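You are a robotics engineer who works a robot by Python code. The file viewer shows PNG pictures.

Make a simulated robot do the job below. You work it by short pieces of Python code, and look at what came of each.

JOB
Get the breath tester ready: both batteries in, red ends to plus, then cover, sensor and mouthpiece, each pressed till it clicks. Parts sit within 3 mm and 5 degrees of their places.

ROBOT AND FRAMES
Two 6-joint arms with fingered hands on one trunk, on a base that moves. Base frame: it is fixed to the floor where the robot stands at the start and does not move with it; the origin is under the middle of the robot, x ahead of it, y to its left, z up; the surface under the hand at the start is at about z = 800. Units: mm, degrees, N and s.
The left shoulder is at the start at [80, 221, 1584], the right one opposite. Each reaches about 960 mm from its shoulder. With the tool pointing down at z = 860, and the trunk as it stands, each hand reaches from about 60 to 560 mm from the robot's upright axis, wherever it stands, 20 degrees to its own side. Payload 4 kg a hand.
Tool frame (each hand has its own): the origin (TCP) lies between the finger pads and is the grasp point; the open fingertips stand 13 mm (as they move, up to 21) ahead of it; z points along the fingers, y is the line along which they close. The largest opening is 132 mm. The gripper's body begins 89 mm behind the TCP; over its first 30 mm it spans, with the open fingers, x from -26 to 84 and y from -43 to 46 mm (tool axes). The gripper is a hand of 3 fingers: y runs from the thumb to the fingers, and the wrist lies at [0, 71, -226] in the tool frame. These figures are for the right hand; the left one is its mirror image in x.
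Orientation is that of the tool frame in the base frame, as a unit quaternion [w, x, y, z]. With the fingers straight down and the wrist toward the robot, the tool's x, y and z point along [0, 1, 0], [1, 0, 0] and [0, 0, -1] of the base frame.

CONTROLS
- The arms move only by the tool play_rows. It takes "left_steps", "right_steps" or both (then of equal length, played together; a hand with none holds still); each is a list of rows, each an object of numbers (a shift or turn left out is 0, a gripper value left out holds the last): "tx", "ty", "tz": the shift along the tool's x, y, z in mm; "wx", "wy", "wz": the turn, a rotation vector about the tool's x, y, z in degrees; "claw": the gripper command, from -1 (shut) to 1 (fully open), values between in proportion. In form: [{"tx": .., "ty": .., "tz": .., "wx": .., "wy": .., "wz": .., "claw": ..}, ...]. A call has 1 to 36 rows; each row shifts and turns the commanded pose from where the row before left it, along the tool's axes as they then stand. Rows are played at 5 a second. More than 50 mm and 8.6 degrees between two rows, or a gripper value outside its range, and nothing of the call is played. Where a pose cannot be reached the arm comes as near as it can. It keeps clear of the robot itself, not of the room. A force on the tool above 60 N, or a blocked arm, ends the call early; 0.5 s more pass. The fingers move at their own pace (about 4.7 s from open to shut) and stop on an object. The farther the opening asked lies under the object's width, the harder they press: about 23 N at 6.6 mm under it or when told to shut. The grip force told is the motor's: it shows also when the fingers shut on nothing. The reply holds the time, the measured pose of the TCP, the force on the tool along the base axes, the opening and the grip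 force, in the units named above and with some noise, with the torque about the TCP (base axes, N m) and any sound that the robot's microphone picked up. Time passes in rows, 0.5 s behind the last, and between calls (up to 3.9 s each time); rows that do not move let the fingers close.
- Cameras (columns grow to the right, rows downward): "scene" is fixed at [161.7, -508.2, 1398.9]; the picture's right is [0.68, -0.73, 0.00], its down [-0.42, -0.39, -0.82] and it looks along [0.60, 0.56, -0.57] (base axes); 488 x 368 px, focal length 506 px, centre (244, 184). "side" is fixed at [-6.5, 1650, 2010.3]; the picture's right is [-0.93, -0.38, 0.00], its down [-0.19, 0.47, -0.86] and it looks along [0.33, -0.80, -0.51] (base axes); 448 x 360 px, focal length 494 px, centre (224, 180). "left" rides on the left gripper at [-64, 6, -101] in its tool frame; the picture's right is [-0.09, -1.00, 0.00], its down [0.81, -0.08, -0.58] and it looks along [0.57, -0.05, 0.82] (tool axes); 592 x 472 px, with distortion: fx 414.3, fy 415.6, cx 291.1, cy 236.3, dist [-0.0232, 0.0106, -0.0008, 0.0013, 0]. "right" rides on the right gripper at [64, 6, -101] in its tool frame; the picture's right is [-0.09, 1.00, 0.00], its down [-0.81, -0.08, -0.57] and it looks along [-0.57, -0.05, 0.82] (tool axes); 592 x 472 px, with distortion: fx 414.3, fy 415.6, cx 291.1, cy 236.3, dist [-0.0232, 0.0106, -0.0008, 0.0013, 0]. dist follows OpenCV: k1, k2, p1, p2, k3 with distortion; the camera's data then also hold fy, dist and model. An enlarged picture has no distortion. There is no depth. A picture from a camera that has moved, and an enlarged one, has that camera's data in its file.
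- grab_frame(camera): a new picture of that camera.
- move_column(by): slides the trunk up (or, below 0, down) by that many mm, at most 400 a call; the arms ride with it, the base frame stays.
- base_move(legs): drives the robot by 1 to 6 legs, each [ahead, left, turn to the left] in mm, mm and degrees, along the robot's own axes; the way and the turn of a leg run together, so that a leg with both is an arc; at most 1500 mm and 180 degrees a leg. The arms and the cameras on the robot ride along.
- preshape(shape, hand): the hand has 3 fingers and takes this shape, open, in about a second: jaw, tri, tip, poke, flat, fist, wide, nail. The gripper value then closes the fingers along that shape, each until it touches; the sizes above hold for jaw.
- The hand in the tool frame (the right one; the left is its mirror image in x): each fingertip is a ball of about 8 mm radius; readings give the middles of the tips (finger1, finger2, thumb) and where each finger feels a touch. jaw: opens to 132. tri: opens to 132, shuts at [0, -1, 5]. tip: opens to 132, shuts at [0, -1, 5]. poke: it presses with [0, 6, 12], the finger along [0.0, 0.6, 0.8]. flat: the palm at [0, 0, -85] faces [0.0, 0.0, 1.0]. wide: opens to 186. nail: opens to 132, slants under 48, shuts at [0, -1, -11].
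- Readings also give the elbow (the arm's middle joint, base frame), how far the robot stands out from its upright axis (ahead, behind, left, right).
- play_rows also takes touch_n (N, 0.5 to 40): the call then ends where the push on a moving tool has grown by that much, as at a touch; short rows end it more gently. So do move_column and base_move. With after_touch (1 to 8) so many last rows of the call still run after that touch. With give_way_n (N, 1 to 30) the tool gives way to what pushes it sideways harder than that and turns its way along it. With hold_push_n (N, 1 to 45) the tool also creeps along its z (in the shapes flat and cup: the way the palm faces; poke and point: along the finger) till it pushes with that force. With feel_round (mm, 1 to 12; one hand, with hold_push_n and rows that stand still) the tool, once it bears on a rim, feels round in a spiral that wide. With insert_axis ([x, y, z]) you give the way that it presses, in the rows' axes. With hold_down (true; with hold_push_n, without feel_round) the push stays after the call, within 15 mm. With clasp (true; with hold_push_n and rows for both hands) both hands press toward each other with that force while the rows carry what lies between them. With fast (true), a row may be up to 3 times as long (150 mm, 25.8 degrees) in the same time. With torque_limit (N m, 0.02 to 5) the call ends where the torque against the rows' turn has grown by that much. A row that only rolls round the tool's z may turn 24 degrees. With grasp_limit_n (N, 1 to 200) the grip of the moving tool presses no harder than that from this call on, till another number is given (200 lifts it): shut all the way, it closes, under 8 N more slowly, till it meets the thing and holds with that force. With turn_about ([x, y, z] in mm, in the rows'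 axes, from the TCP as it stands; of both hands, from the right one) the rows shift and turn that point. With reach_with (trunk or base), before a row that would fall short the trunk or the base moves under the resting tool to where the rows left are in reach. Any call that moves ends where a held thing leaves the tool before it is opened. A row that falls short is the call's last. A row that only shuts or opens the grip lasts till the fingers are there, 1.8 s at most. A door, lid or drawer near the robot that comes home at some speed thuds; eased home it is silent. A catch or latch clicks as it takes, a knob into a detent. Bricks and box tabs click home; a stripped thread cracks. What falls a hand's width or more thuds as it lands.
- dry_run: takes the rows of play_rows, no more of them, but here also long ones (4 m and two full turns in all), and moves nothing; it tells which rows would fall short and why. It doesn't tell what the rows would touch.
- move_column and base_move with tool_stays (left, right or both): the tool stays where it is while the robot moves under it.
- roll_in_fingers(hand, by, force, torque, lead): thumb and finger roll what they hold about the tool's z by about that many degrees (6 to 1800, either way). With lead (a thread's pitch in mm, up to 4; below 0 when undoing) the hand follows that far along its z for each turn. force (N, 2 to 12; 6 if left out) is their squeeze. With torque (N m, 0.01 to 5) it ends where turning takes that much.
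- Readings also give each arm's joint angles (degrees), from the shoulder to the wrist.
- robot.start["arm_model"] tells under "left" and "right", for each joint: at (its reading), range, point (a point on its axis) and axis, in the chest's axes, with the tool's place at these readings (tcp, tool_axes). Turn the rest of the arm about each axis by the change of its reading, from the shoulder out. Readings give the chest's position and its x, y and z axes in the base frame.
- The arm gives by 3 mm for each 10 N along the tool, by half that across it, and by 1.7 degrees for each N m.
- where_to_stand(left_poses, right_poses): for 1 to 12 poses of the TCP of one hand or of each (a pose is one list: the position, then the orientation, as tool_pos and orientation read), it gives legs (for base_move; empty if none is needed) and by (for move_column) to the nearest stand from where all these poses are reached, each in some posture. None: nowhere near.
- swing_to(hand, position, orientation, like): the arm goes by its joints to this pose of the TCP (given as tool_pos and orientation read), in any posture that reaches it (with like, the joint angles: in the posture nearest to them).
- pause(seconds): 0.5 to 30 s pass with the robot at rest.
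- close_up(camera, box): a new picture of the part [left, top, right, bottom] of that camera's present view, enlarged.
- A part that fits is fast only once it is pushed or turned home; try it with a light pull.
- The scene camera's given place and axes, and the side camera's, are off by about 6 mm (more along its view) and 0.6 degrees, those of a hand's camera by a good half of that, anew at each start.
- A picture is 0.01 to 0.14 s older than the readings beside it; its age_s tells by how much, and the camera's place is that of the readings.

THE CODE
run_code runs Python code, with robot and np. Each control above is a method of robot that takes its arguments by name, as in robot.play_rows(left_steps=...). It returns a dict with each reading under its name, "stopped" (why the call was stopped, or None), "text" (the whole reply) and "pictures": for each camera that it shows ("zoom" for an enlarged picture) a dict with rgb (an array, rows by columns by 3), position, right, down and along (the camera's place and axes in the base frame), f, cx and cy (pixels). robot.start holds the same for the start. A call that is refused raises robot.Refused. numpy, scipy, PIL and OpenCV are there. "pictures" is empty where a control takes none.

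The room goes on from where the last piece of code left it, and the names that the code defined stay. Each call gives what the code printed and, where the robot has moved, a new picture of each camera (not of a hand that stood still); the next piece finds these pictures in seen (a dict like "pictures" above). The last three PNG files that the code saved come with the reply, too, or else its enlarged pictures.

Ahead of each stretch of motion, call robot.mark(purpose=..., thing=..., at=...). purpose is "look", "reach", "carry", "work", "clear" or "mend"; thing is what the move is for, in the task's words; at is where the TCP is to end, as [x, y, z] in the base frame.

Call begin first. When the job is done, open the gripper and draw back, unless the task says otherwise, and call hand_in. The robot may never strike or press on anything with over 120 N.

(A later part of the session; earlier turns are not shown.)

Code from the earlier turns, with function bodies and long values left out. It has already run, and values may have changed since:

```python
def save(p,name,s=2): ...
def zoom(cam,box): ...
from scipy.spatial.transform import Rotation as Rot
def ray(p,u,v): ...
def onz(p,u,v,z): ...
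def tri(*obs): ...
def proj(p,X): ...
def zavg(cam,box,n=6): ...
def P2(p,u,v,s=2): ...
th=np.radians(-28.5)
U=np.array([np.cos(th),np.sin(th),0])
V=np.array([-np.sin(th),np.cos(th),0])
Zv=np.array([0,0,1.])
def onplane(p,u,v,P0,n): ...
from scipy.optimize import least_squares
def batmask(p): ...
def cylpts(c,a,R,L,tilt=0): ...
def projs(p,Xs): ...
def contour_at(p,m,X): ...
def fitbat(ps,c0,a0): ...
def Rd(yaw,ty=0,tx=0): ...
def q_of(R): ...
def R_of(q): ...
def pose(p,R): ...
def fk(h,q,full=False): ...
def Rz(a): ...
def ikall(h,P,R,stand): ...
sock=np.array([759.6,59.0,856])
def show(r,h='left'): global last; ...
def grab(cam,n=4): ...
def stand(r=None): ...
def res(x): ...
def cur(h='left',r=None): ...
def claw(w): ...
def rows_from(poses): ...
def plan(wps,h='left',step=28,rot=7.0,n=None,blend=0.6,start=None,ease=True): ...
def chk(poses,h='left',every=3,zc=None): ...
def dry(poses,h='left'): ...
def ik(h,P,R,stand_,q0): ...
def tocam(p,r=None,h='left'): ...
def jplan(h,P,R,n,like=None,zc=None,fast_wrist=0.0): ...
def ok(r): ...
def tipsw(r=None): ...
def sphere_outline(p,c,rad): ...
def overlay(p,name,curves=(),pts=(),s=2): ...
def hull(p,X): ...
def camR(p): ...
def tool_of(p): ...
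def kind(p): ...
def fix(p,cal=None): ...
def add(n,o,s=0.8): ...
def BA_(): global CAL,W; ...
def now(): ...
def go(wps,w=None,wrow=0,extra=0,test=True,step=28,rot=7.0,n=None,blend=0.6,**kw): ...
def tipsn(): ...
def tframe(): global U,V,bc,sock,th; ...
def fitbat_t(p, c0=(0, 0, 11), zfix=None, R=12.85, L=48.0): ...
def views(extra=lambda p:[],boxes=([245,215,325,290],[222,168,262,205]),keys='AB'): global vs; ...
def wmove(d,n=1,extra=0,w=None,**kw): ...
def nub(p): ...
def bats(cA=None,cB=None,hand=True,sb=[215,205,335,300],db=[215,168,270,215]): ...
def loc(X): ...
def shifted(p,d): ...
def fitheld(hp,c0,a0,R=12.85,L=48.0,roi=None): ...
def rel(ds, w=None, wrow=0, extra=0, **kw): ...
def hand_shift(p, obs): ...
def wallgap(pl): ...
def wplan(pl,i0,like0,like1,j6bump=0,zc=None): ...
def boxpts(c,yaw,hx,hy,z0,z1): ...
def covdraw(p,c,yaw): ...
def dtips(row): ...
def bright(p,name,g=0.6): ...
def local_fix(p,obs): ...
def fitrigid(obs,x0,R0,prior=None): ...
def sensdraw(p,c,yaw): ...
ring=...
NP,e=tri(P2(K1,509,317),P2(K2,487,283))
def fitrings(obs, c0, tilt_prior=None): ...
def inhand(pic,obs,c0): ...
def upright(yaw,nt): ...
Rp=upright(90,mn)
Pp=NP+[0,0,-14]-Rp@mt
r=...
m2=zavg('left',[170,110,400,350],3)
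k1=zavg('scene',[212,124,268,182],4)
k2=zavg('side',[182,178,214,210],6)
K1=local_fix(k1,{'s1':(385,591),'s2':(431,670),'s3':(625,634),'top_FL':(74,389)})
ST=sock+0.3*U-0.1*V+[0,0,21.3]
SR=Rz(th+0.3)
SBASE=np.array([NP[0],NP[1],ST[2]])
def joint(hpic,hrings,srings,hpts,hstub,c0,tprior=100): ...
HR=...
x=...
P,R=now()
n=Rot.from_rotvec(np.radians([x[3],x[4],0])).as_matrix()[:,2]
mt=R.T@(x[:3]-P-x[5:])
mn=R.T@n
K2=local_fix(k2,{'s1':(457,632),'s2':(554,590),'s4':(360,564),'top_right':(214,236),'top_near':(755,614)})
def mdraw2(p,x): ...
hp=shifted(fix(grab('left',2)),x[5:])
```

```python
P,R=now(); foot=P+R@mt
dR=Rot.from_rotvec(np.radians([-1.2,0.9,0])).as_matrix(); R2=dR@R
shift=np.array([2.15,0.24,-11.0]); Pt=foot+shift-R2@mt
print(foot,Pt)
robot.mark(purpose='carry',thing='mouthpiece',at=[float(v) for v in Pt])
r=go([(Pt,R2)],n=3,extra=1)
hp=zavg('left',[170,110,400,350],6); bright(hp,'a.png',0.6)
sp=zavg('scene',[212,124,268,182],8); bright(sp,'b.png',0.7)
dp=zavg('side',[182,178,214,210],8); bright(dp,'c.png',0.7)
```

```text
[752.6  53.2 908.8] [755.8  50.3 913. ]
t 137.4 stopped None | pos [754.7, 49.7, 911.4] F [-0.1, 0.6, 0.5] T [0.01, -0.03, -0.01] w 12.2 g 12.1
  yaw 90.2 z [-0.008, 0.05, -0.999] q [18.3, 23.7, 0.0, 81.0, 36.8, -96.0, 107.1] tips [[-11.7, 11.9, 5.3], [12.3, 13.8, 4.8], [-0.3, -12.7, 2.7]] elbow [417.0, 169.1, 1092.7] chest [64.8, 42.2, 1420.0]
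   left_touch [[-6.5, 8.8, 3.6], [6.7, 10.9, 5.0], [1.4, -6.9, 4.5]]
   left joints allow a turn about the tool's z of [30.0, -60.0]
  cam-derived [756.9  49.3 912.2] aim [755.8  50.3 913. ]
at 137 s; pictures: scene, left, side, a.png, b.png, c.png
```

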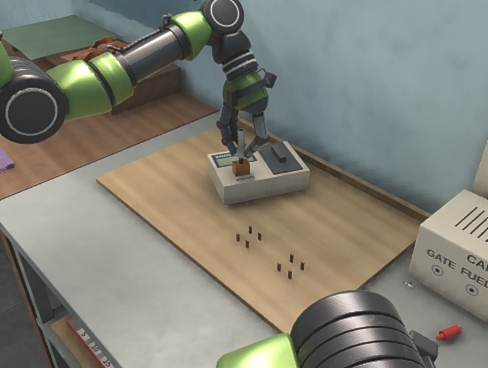

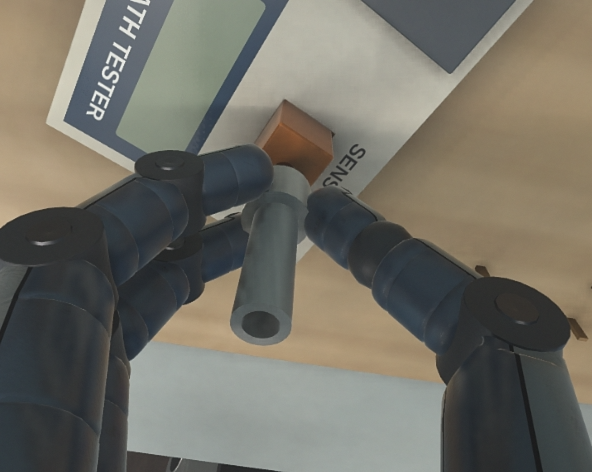

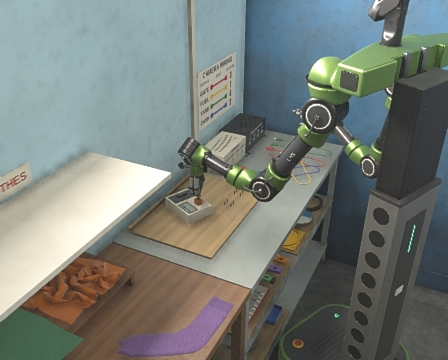

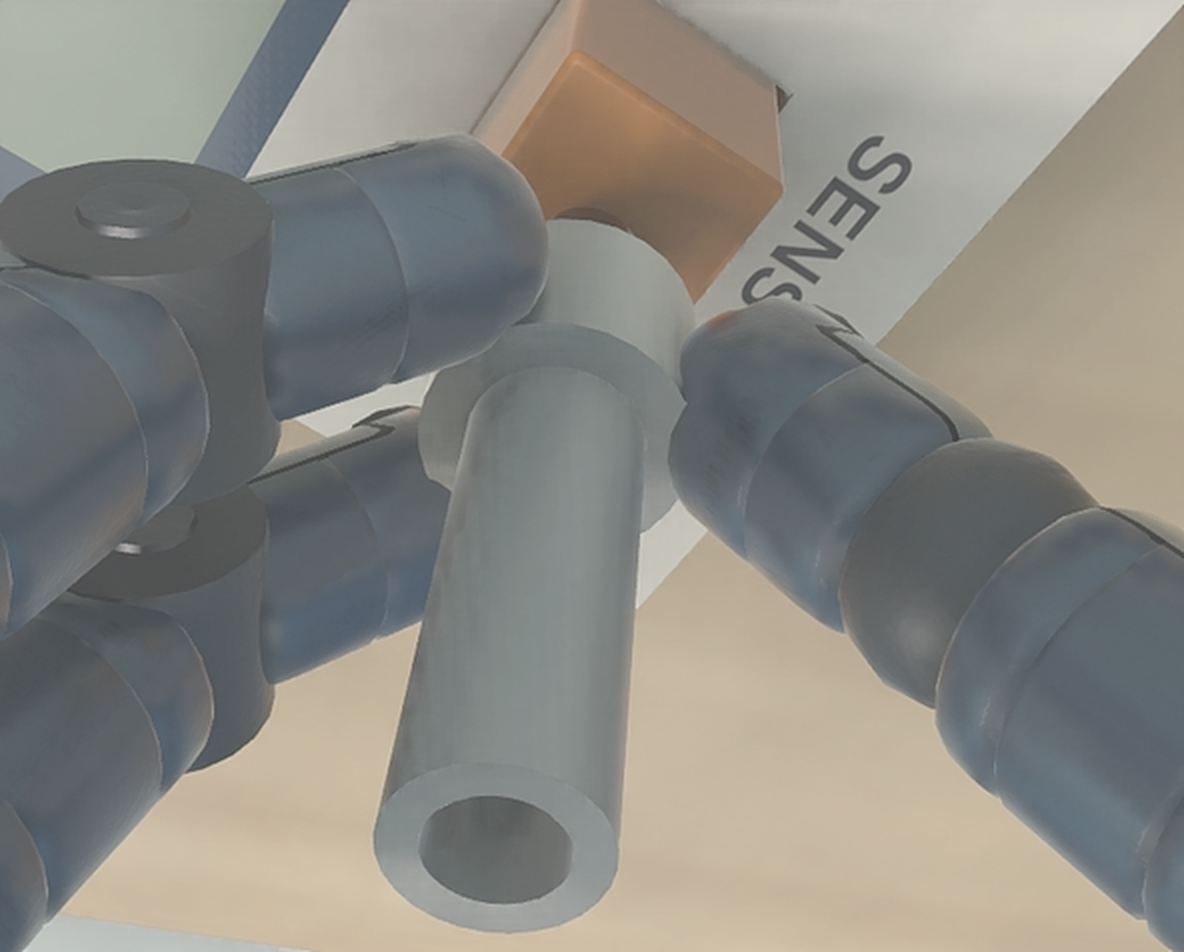

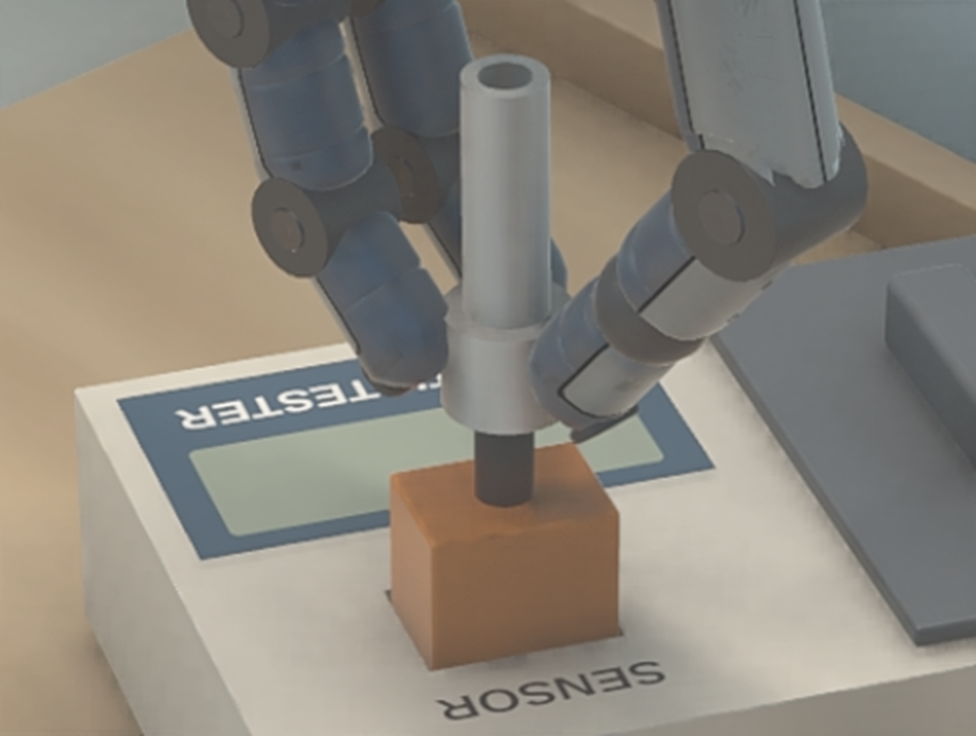

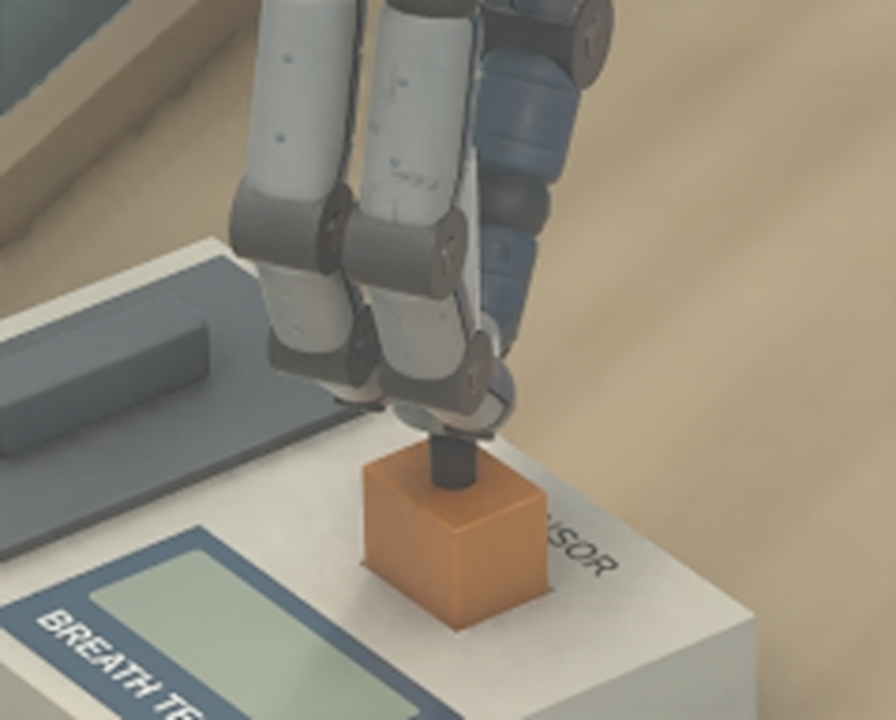

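```python
print(HR); print(ST,SBASE)
q=dict(K1); q['rgb']=(255*(sp['rgb']/255.)**0.7).astype(np.uint8)
xx=np.r_[NP+[0,0,2.5],0,0]
for c in mdraw2(q,xx):
    c=np.array(c); print(c.min(0)*2,c.max(0)*2)
try: overlay(q,mdraw2(q,xx),'a.png')
except Exception as e: print(e)
```

```text
[(0, 10, [(575, 219), (660, 258)]), (15.8, 10, [(418, 430), (560, 323), (655, 362), (660, 518)]), (54.7, 6.5, [(373, 838), (619, 855), (497, 763), (496, 932)]), (54.7, 4.1, [(419, 848), (573, 851), (496, 796), (496, 903)])]
[754.6  55.2 881.4] [754.7  55.3 881.4]
[438.3 368. ] [571.2 437.5]
[437.1 277.9] [571.2 346.5]
[457.9  60. ] [547.1 103. ]
ufunc 'add' did not contain a loop with signature matching types (dtype('<U1'), dtype('float64')) -> None
at 137 s; pictures: none, as the robot has not moved
```

```python
overlay(q,'a.png',mdraw2(q,xx)+[projs(q,ring(SBASE,4.55))])
q2=dict(K2); q2['rgb']=(255*(dp['rgb']/255.)**0.7).astype(np.uint8)
overlay(q2,'b.png',mdraw2(q2,xx)+[projs(q2,ring(SBASE,4.55))])
```

```text
at 137 s; pictures: a.png, b.png
```

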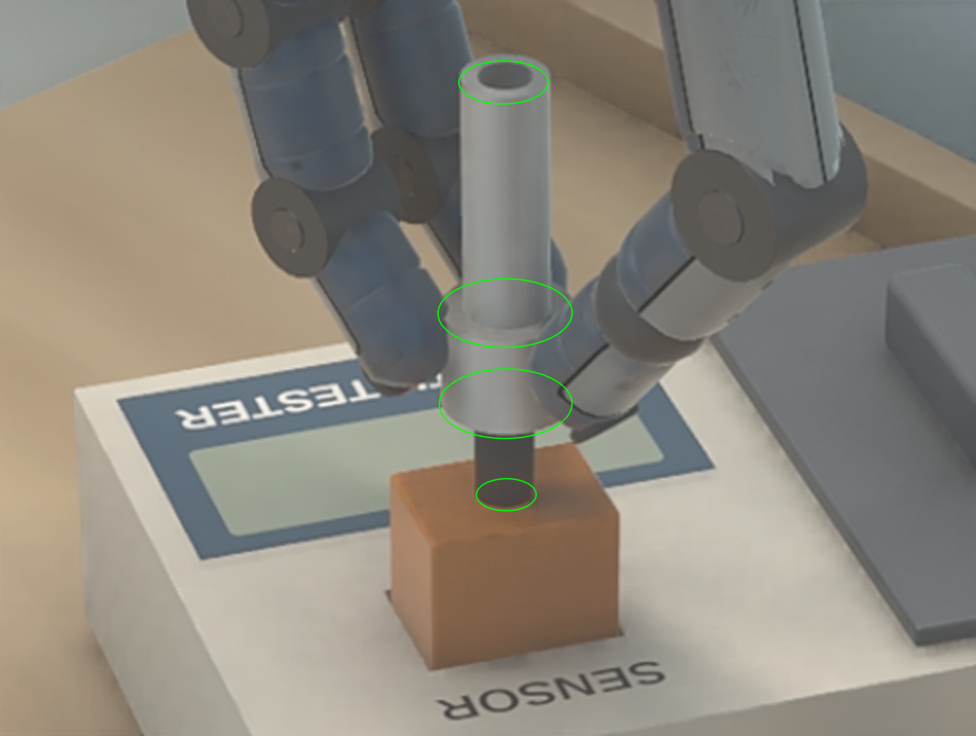

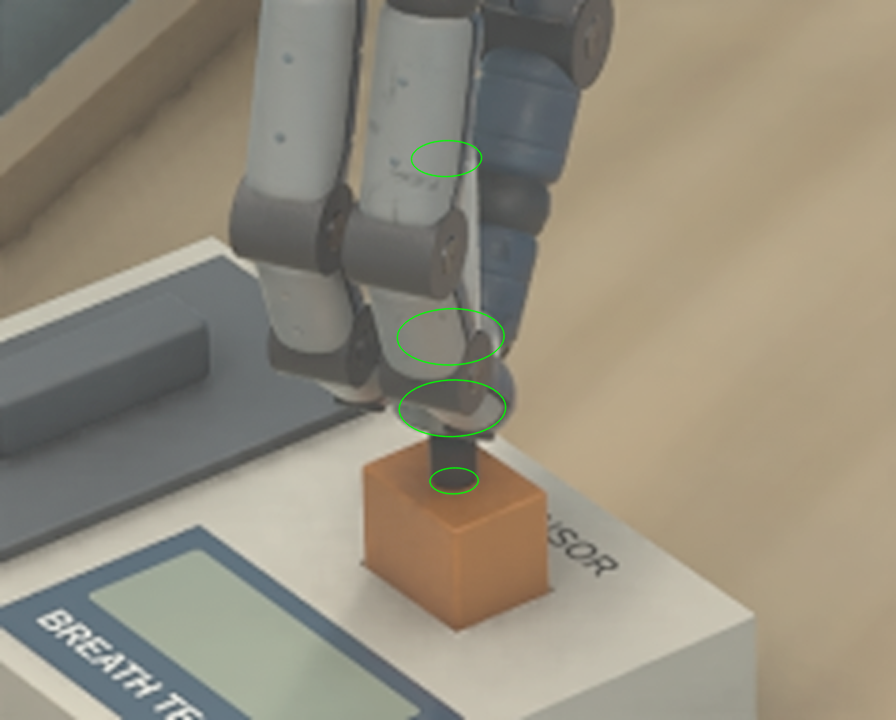

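```python
robot.mark(purpose='carry',thing='mouthpiece',at=[755.0,50.0,897.0])
r=rel([np.array([-0.7,-0.05,-1.5])]+[-2*Zv]*8,touch_n=6)
sp=zavg('scene',[212,124,268,182],8); q=dict(K1); q['rgb']=(255*(sp['rgb']/255.)**0.7).astype(np.uint8)
xs=np.r_[SBASE,0,0]
overlay(q,'b.png',mdraw2(q,xs))
dp=zavg('side',[182,178,214,210],8); q2=dict(K2); q2['rgb']=(255*(dp['rgb']/255.)**0.7).astype(np.uint8); overlay(q2,'c.png',mdraw2(q2,xs))
hp=zavg('left',[170,110,400,350],6); bright(hp,'a.png',0.6)
```

```text
t 139.7 stopped stopped in row 9 (left hand): the force on the tool changed by as much as was asked; the commanded pose now lies on the row's line, as far along as the tool got | pos [754.0, 49.2, 899.3] F [-0.7, -2.2, 0.7] T [-0.04, 0.01, 0.02] w 12.5 g 18.2
  yaw 90.3 z [-0.008, 0.05, -0.999] q [18.3, 23.4, 0.0, 79.4, 36.7, -94.5, 105.9] tips [[-11.7, 11.3, 3.5], [13.3, 13.4, 3.6], [-0.3, -12.7, 2.7]] elbow [415.5, 168.7, 1090.6] chest [64.8, 41.9, 1419.9]
   left_touch [[-6.4, 8.1, 3.7], [7.5, 10.1, 3.9], [0.8, -7.0, 4.0]]
   left joints allow a turn about the tool's z of [40.0, -60.0]
   stopped in row 9 (left hand) the force on the tool changed by as much as was asked; the commanded pose now lies on the row's line, as far along as the tool got
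at 140 s; pictures: scene, left, side, b.png, c.png, a.png
```

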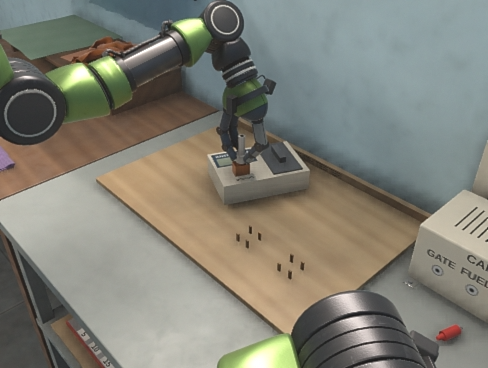

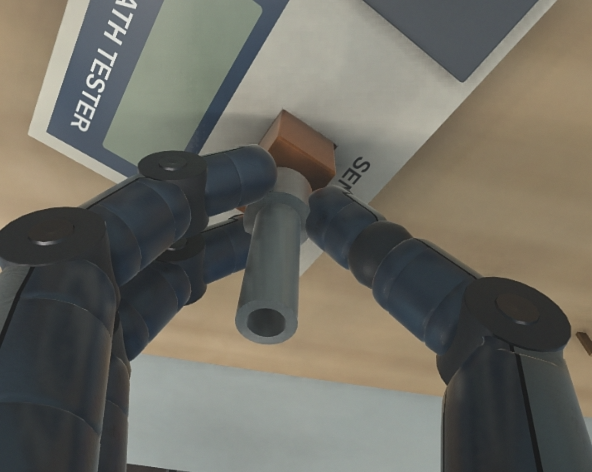

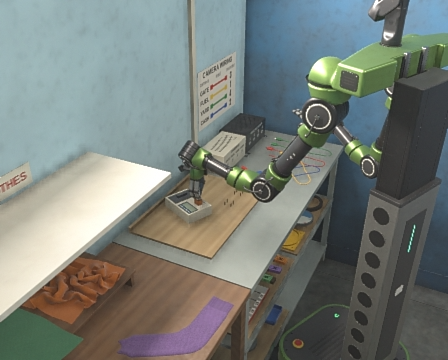

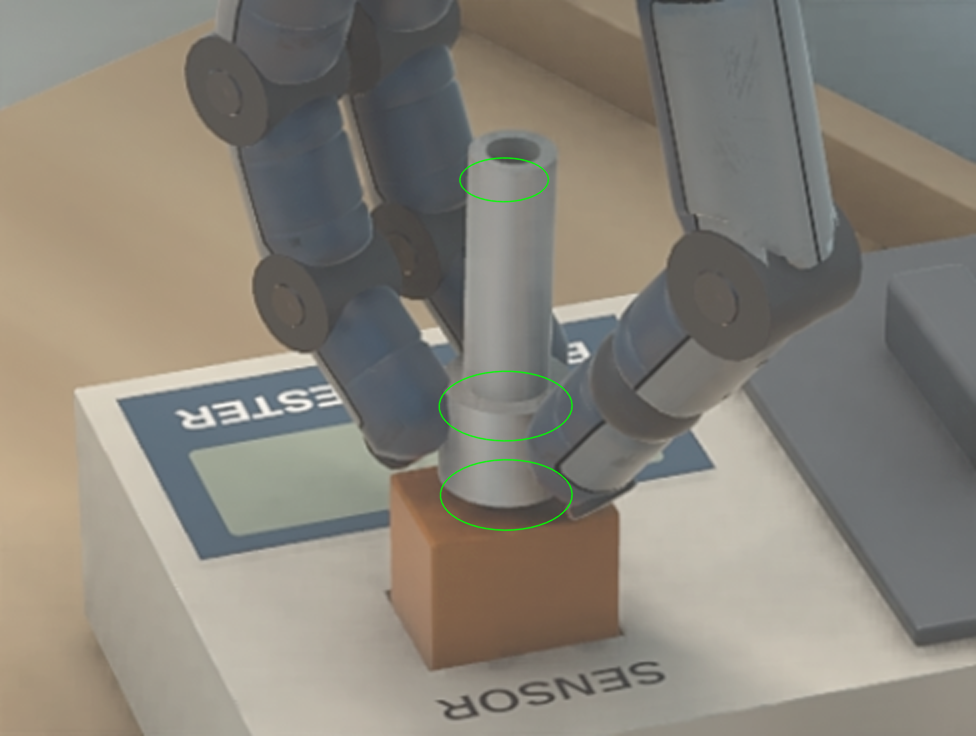

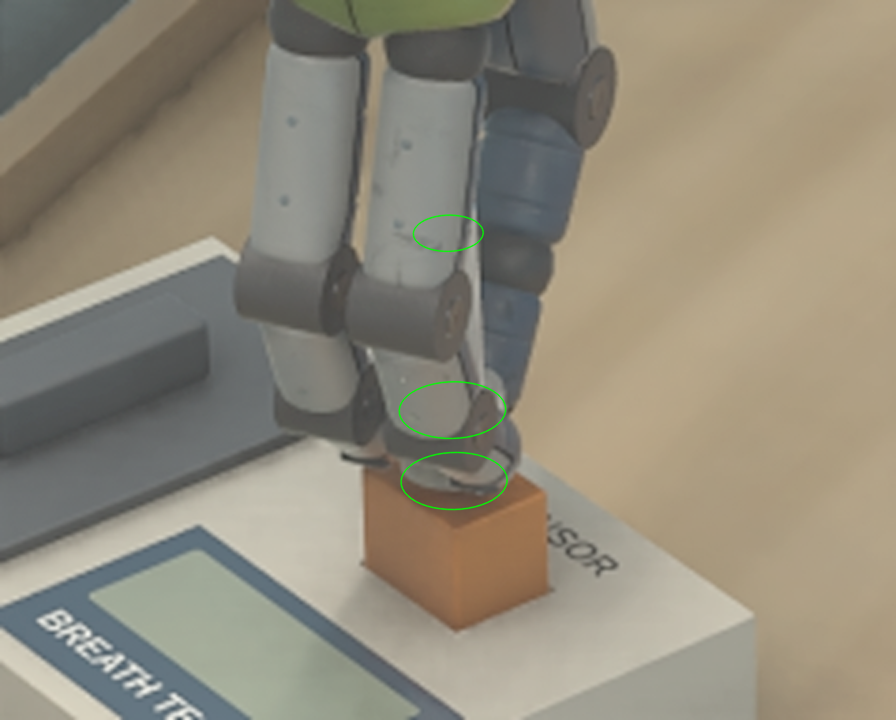

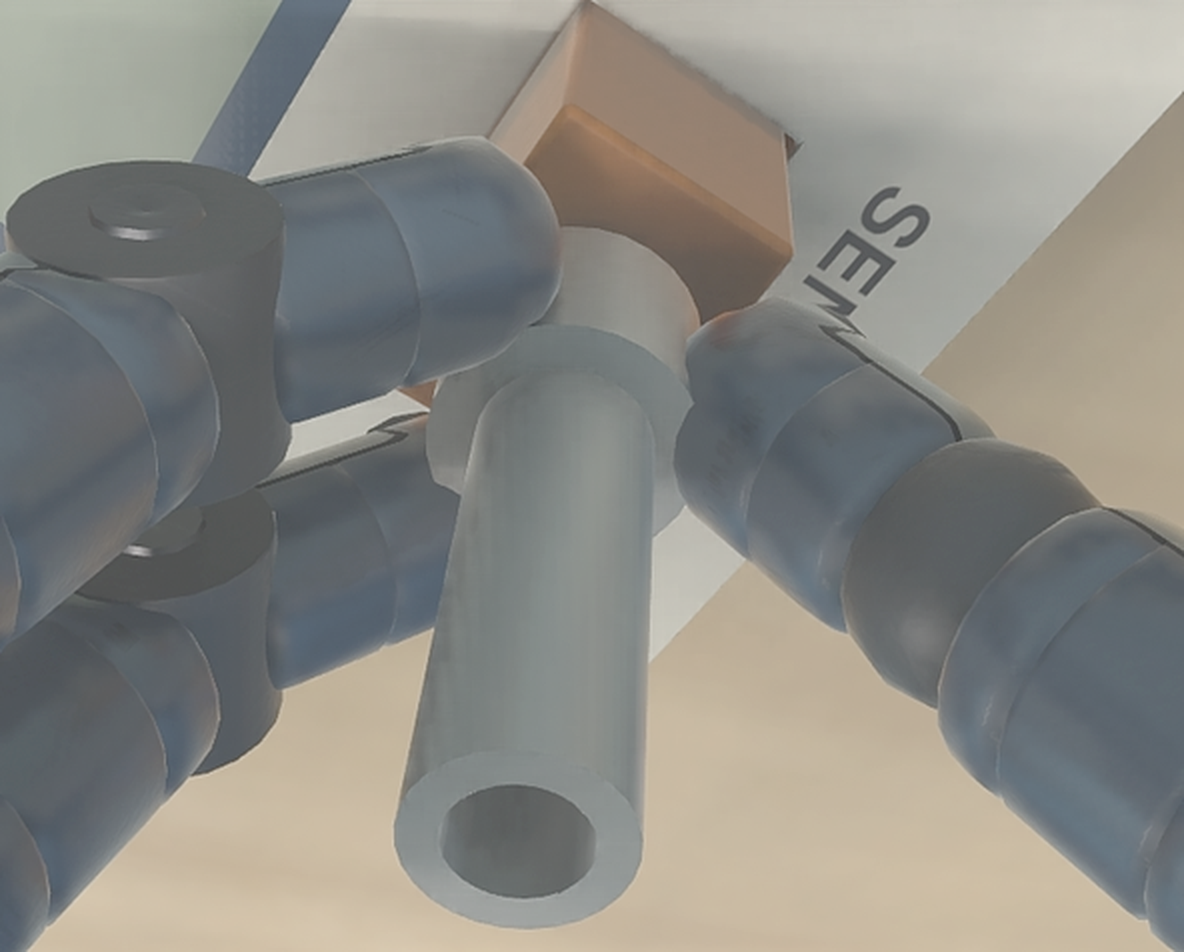

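```python
robot.mark(purpose='work',thing='mouthpiece',at=[754.5,49.5,895.5])
r=rel([np.array([-0.2,-0.1,-2.0])]*7,touch_n=20)
def pics():
    global sp,dp,hp
    hp=zavg('left',[170,110,400,350],6); bright(hp,'a.png',0.6)
    sp=zavg('scene',[212,124,268,182],8); q=dict(K1); q['rgb']=(255*(sp['rgb']/255.)**0.7).astype(np.uint8); overlay(q,'b.png',mdraw2(q,xs))
    dp=zavg('side',[182,178,214,210],8); q2=dict(K2); q2['rgb']=(255*(dp['rgb']/255.)**0.7).astype(np.uint8); overlay(q2,'c.png',mdraw2(q2,xs))
pics()
```

```text
t 141.4 stopped None | pos [754.2, 49.5, 895.9] F [-1.0, 0.5, 16.0] T [-0.05, -0.01, -0.05] w 13.2 g 17.9
  yaw 90.3 z [-0.0, 0.046, -0.999] q [18.2, 23.3, 0.0, 78.5, 36.7, -93.3, 105.1] tips [[-12.0, 12.6, 4.4], [13.3, 13.4, 3.6], [0.6, -11.9, 2.7]] elbow [415.5, 168.7, 1090.6] chest [61.9, 41.2, 1419.8]
   left_touch [[-7.0, 9.3, 4.2], [6.8, 9.3, 4.0], [-0.1, -8.4, 4.8]]
   left joints allow a turn about the tool's z of [40.0, -60.0]
   heard snap
at 141 s; pictures: scene, left, side, a.png, b.png, c.png
```

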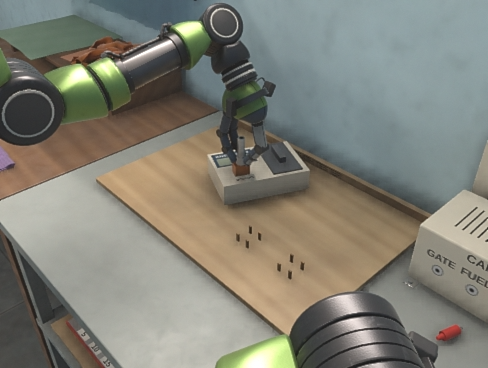

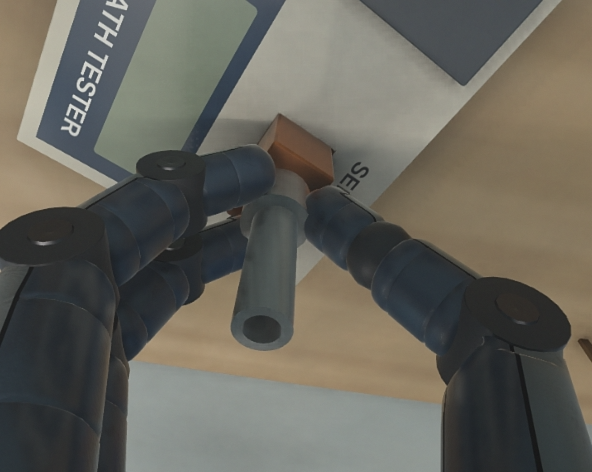

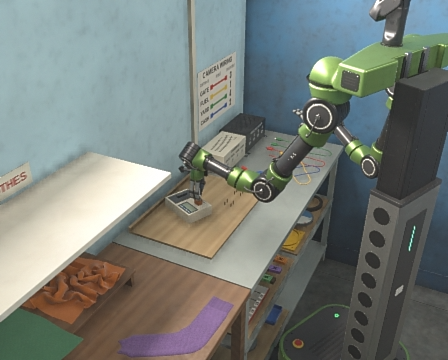

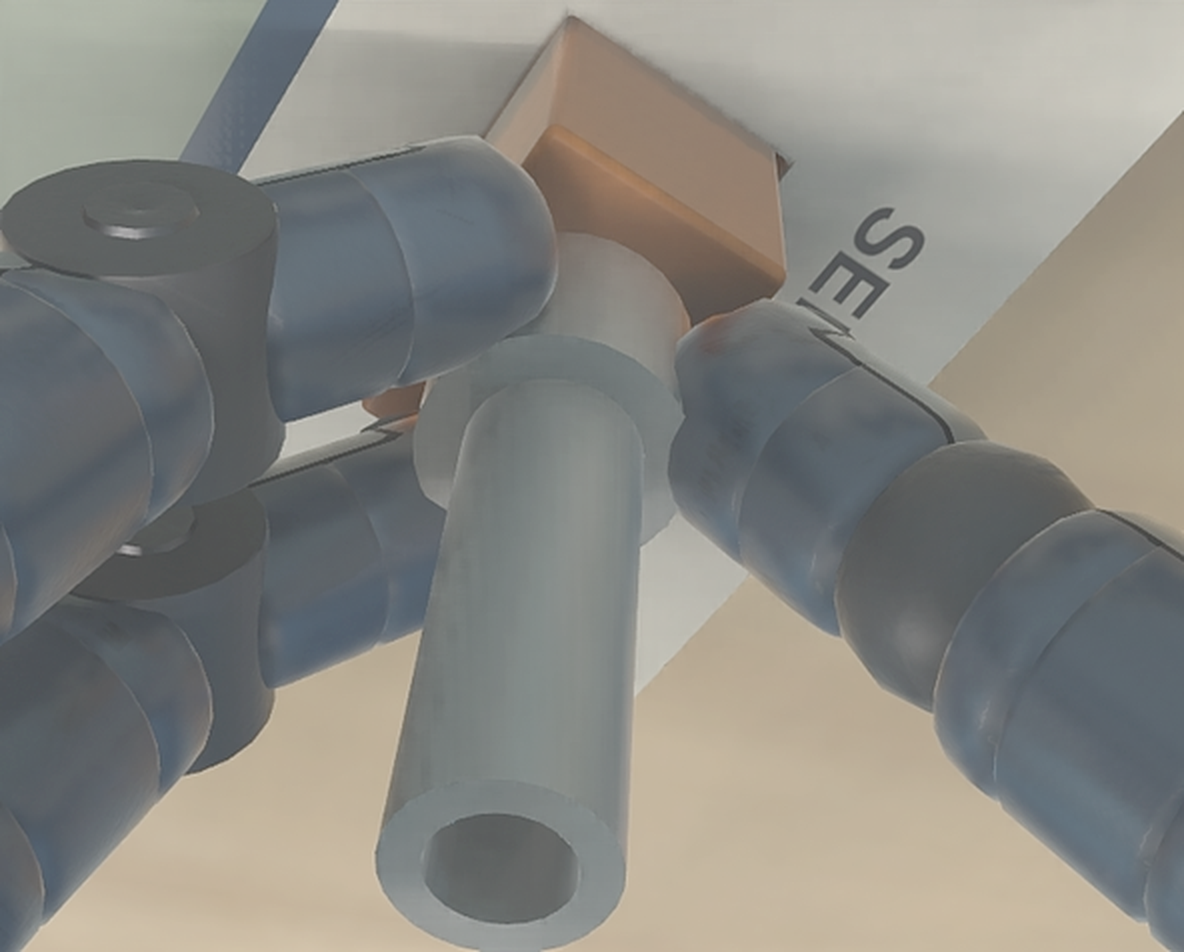

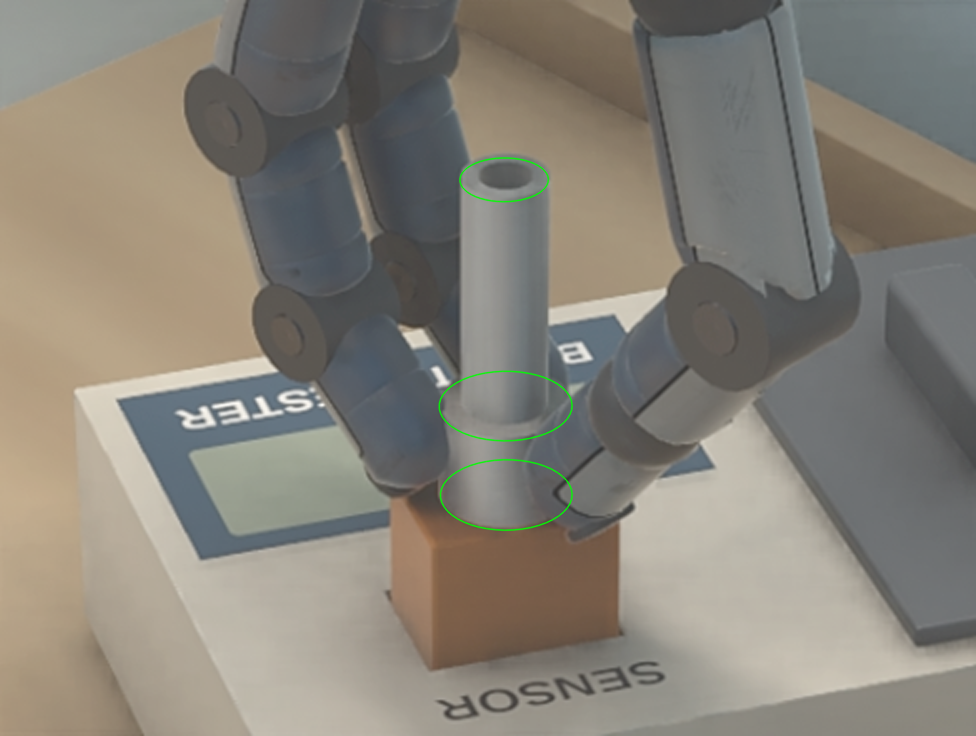

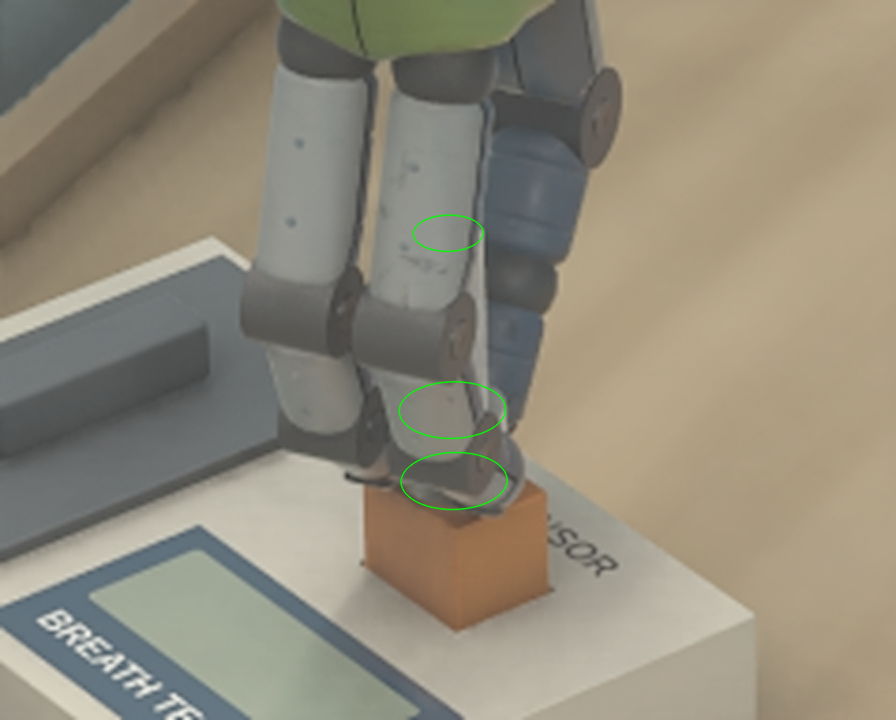

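```python
robot.mark(purpose='work',thing='mouthpiece',at=[754.3,49.5,896.5])
r=rel([np.array([0.35,0.15,3.0])]*3+[np.array([0.15,0.05,1.6])]*2,extra=2)
pics()
```

```text
t 142.8 stopped None | pos [753.8, 50.7, 896.6] F [1.6, -3.5, -3.9] T [-0.05, -0.04, 0.02] w 12.7 g 18.2
  yaw 90.3 z [-0.006, 0.048, -0.999] q [18.4, 23.1, 0.0, 79.4, 36.8, -94.2, 105.6] tips [[-12.0, 12.6, 4.4], [13.3, 13.4, 3.6], [0.2, -13.4, 2.5]] elbow [416.3, 169.9, 1090.5] chest [65.5, 40.5, 1420.1]
   left_mean force [0.73, -3.05, -2.65]
   left_touch [[-8.3, 8.6, 3.6], [6.8, 9.6, 4.1], [0.6, -6.8, 3.5]]
   right_mean force [0.48, 0.34, -0.18]
   left joints allow a turn about the tool's z of [40.0, -60.0]
at 143 s; pictures: scene, side, a.png, b.png, c.png
```

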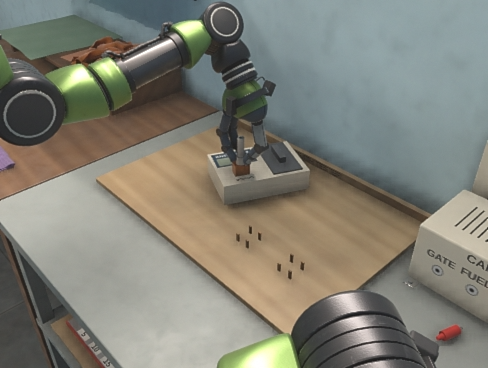

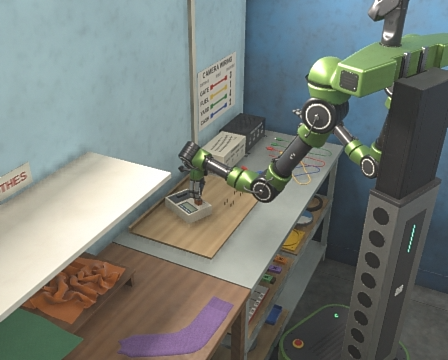

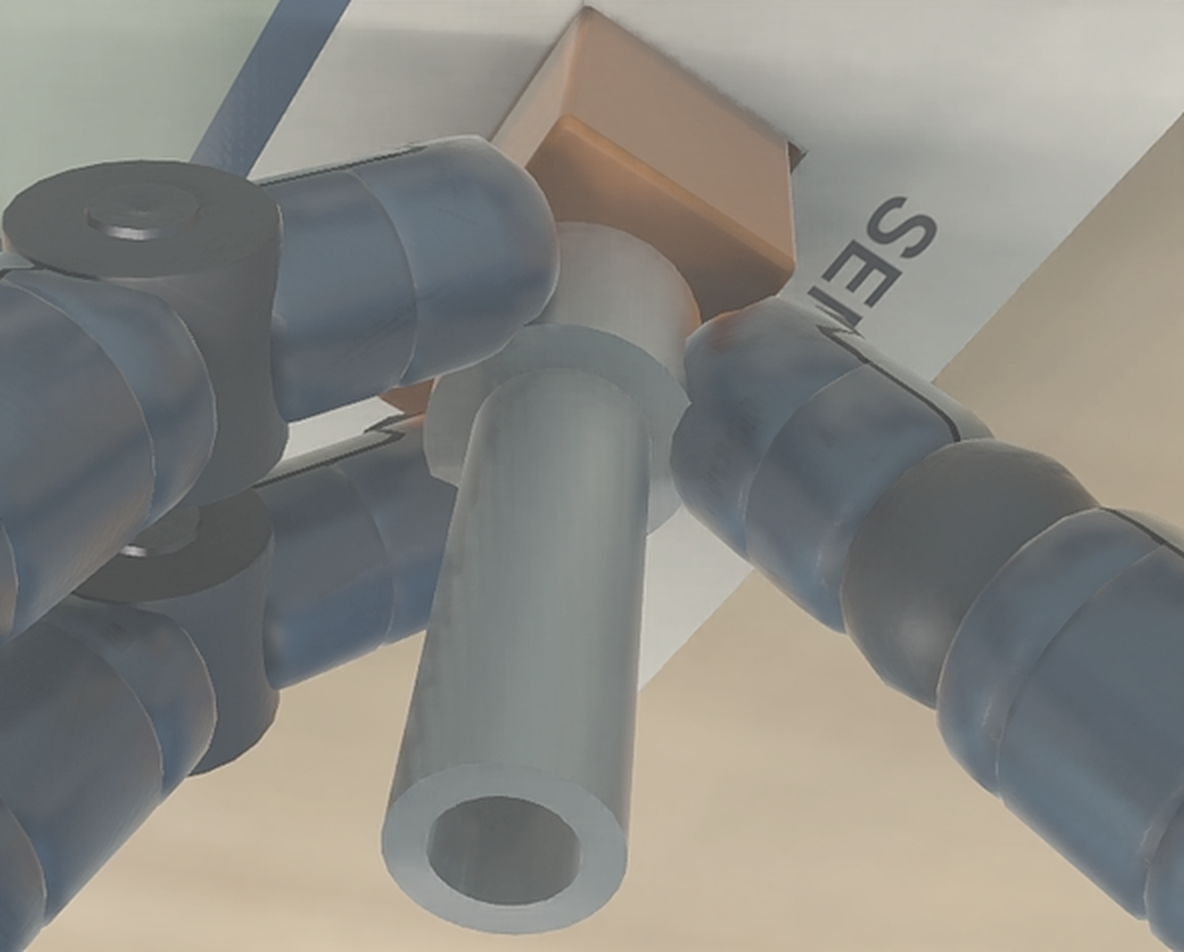

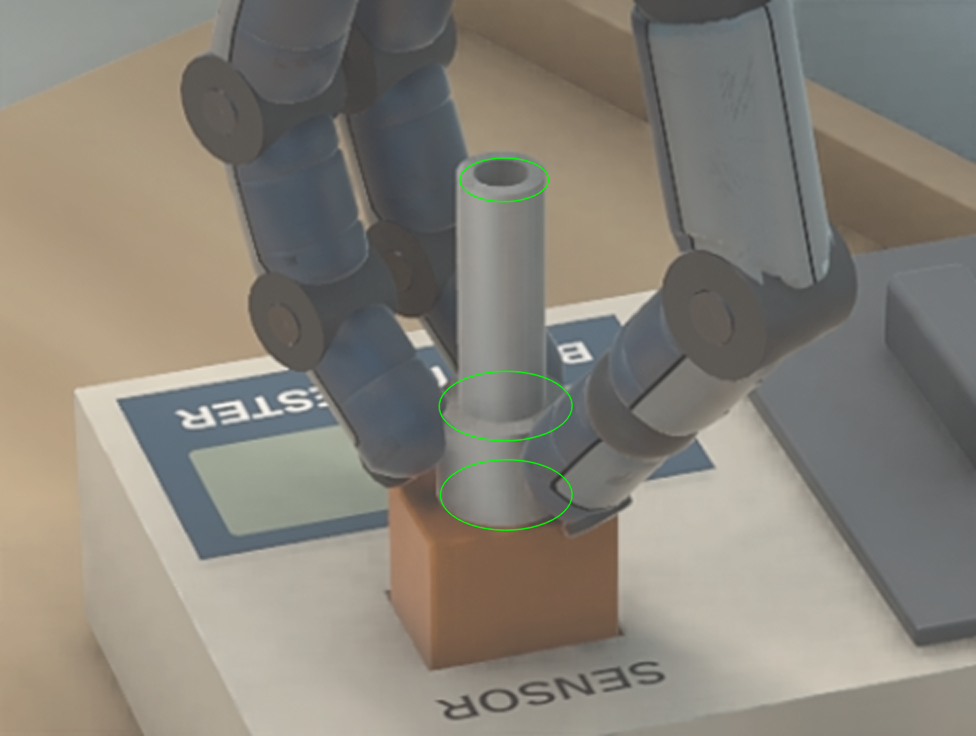

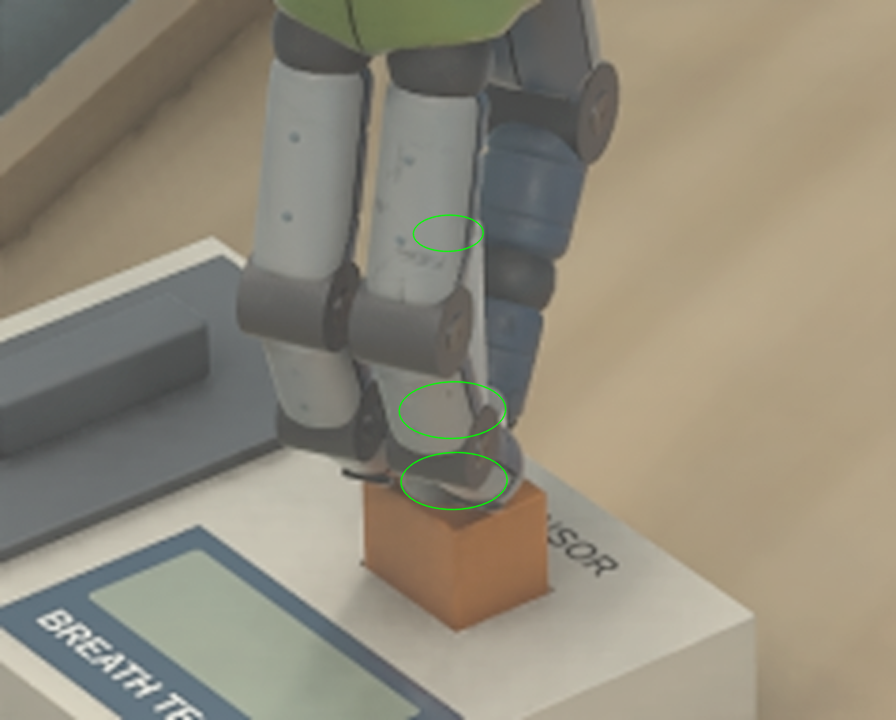

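```python
P,R=now()
wps=[(P+np.array([0,0,85.]),R),(np.array([660.,55,1020]),R)]
pl=plan(wps,start=(P,R),step=20,rot=7,n=None,blend=0.6)
print(np.array([p for p,_ in pl])); print(dry(pl))
```

```text
[[ 755.7   51.7  897. ]
 [ 755.7   51.7  906.4]
 [ 755.7   51.7  925.2]
 [ 755.7   51.7  944. ]
 [ 755.7   51.7  962.8]
 [ 752.6   51.8  979.5]
 [ 738.6   52.3  988.8]
 [ 721.1   52.9  995.7]
 [ 703.7   53.5 1002.7]
 [ 686.2   54.1 1009.6]
 [ 668.7   54.7 1016.5]
 [ 660.    55.  1020. ]]
every row is in reach
at 143 s; pictures: scene, side
```

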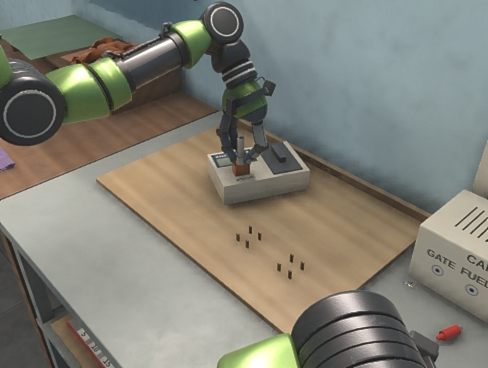

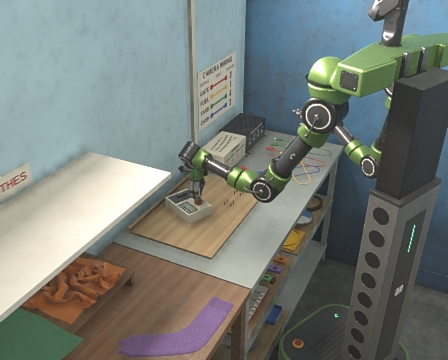

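```python
robot.mark(purpose='clear',thing='mouthpiece',at=[660.,55.,1020.])
rl=rows_from(pl); rl[0]['claw']=1.0
r=show(robot.play_rows(left_steps=[{'claw':claw(27)}]+rl+[{}]*5))
hp=grab('left',6); bright(hp,'a.png',0.7)
sp=zavg('scene',[212,124,268,182],8); q=dict(K1); q['rgb']=(255*(sp['rgb']/255.)**0.7).astype(np.uint8); overlay(q,'b.png',mdraw2(q,xs))
dp=zavg('side',[182,178,214,210],8); q2=dict(K2); q2['rgb']=(255*(dp['rgb']/255.)**0.7).astype(np.uint8); overlay(q2,'c.png',mdraw2(q2,xs))
```

```text
t 148.1 stopped None | pos [660.1, 53.2, 1021.4] F [1.1, -0.8, -0.5] T [-0.02, 0.01, 0.02] w 131.4 g 0.1
  yaw 90.2 z [-0.006, 0.048, -0.999] q [16.5, 16.0, 0.0, 112.2, 40.2, -113.5, 123.3] tips [[-12.1, 73.9, 5.7], [11.9, 73.6, 4.9], [0.7, -75.2, 3.5]] elbow [370.1, 170.1, 1072.1] chest [63.8, 40.6, 1420.4]
   left_mean force [0.01, -0.06, -0.26]
   right_mean force [0.11, -0.04, -0.07]
   left joints allow a turn about the tool's z of [0.0, -60.0]
at 148 s; pictures: scene, left, side, a.png, b.png, c.png
```

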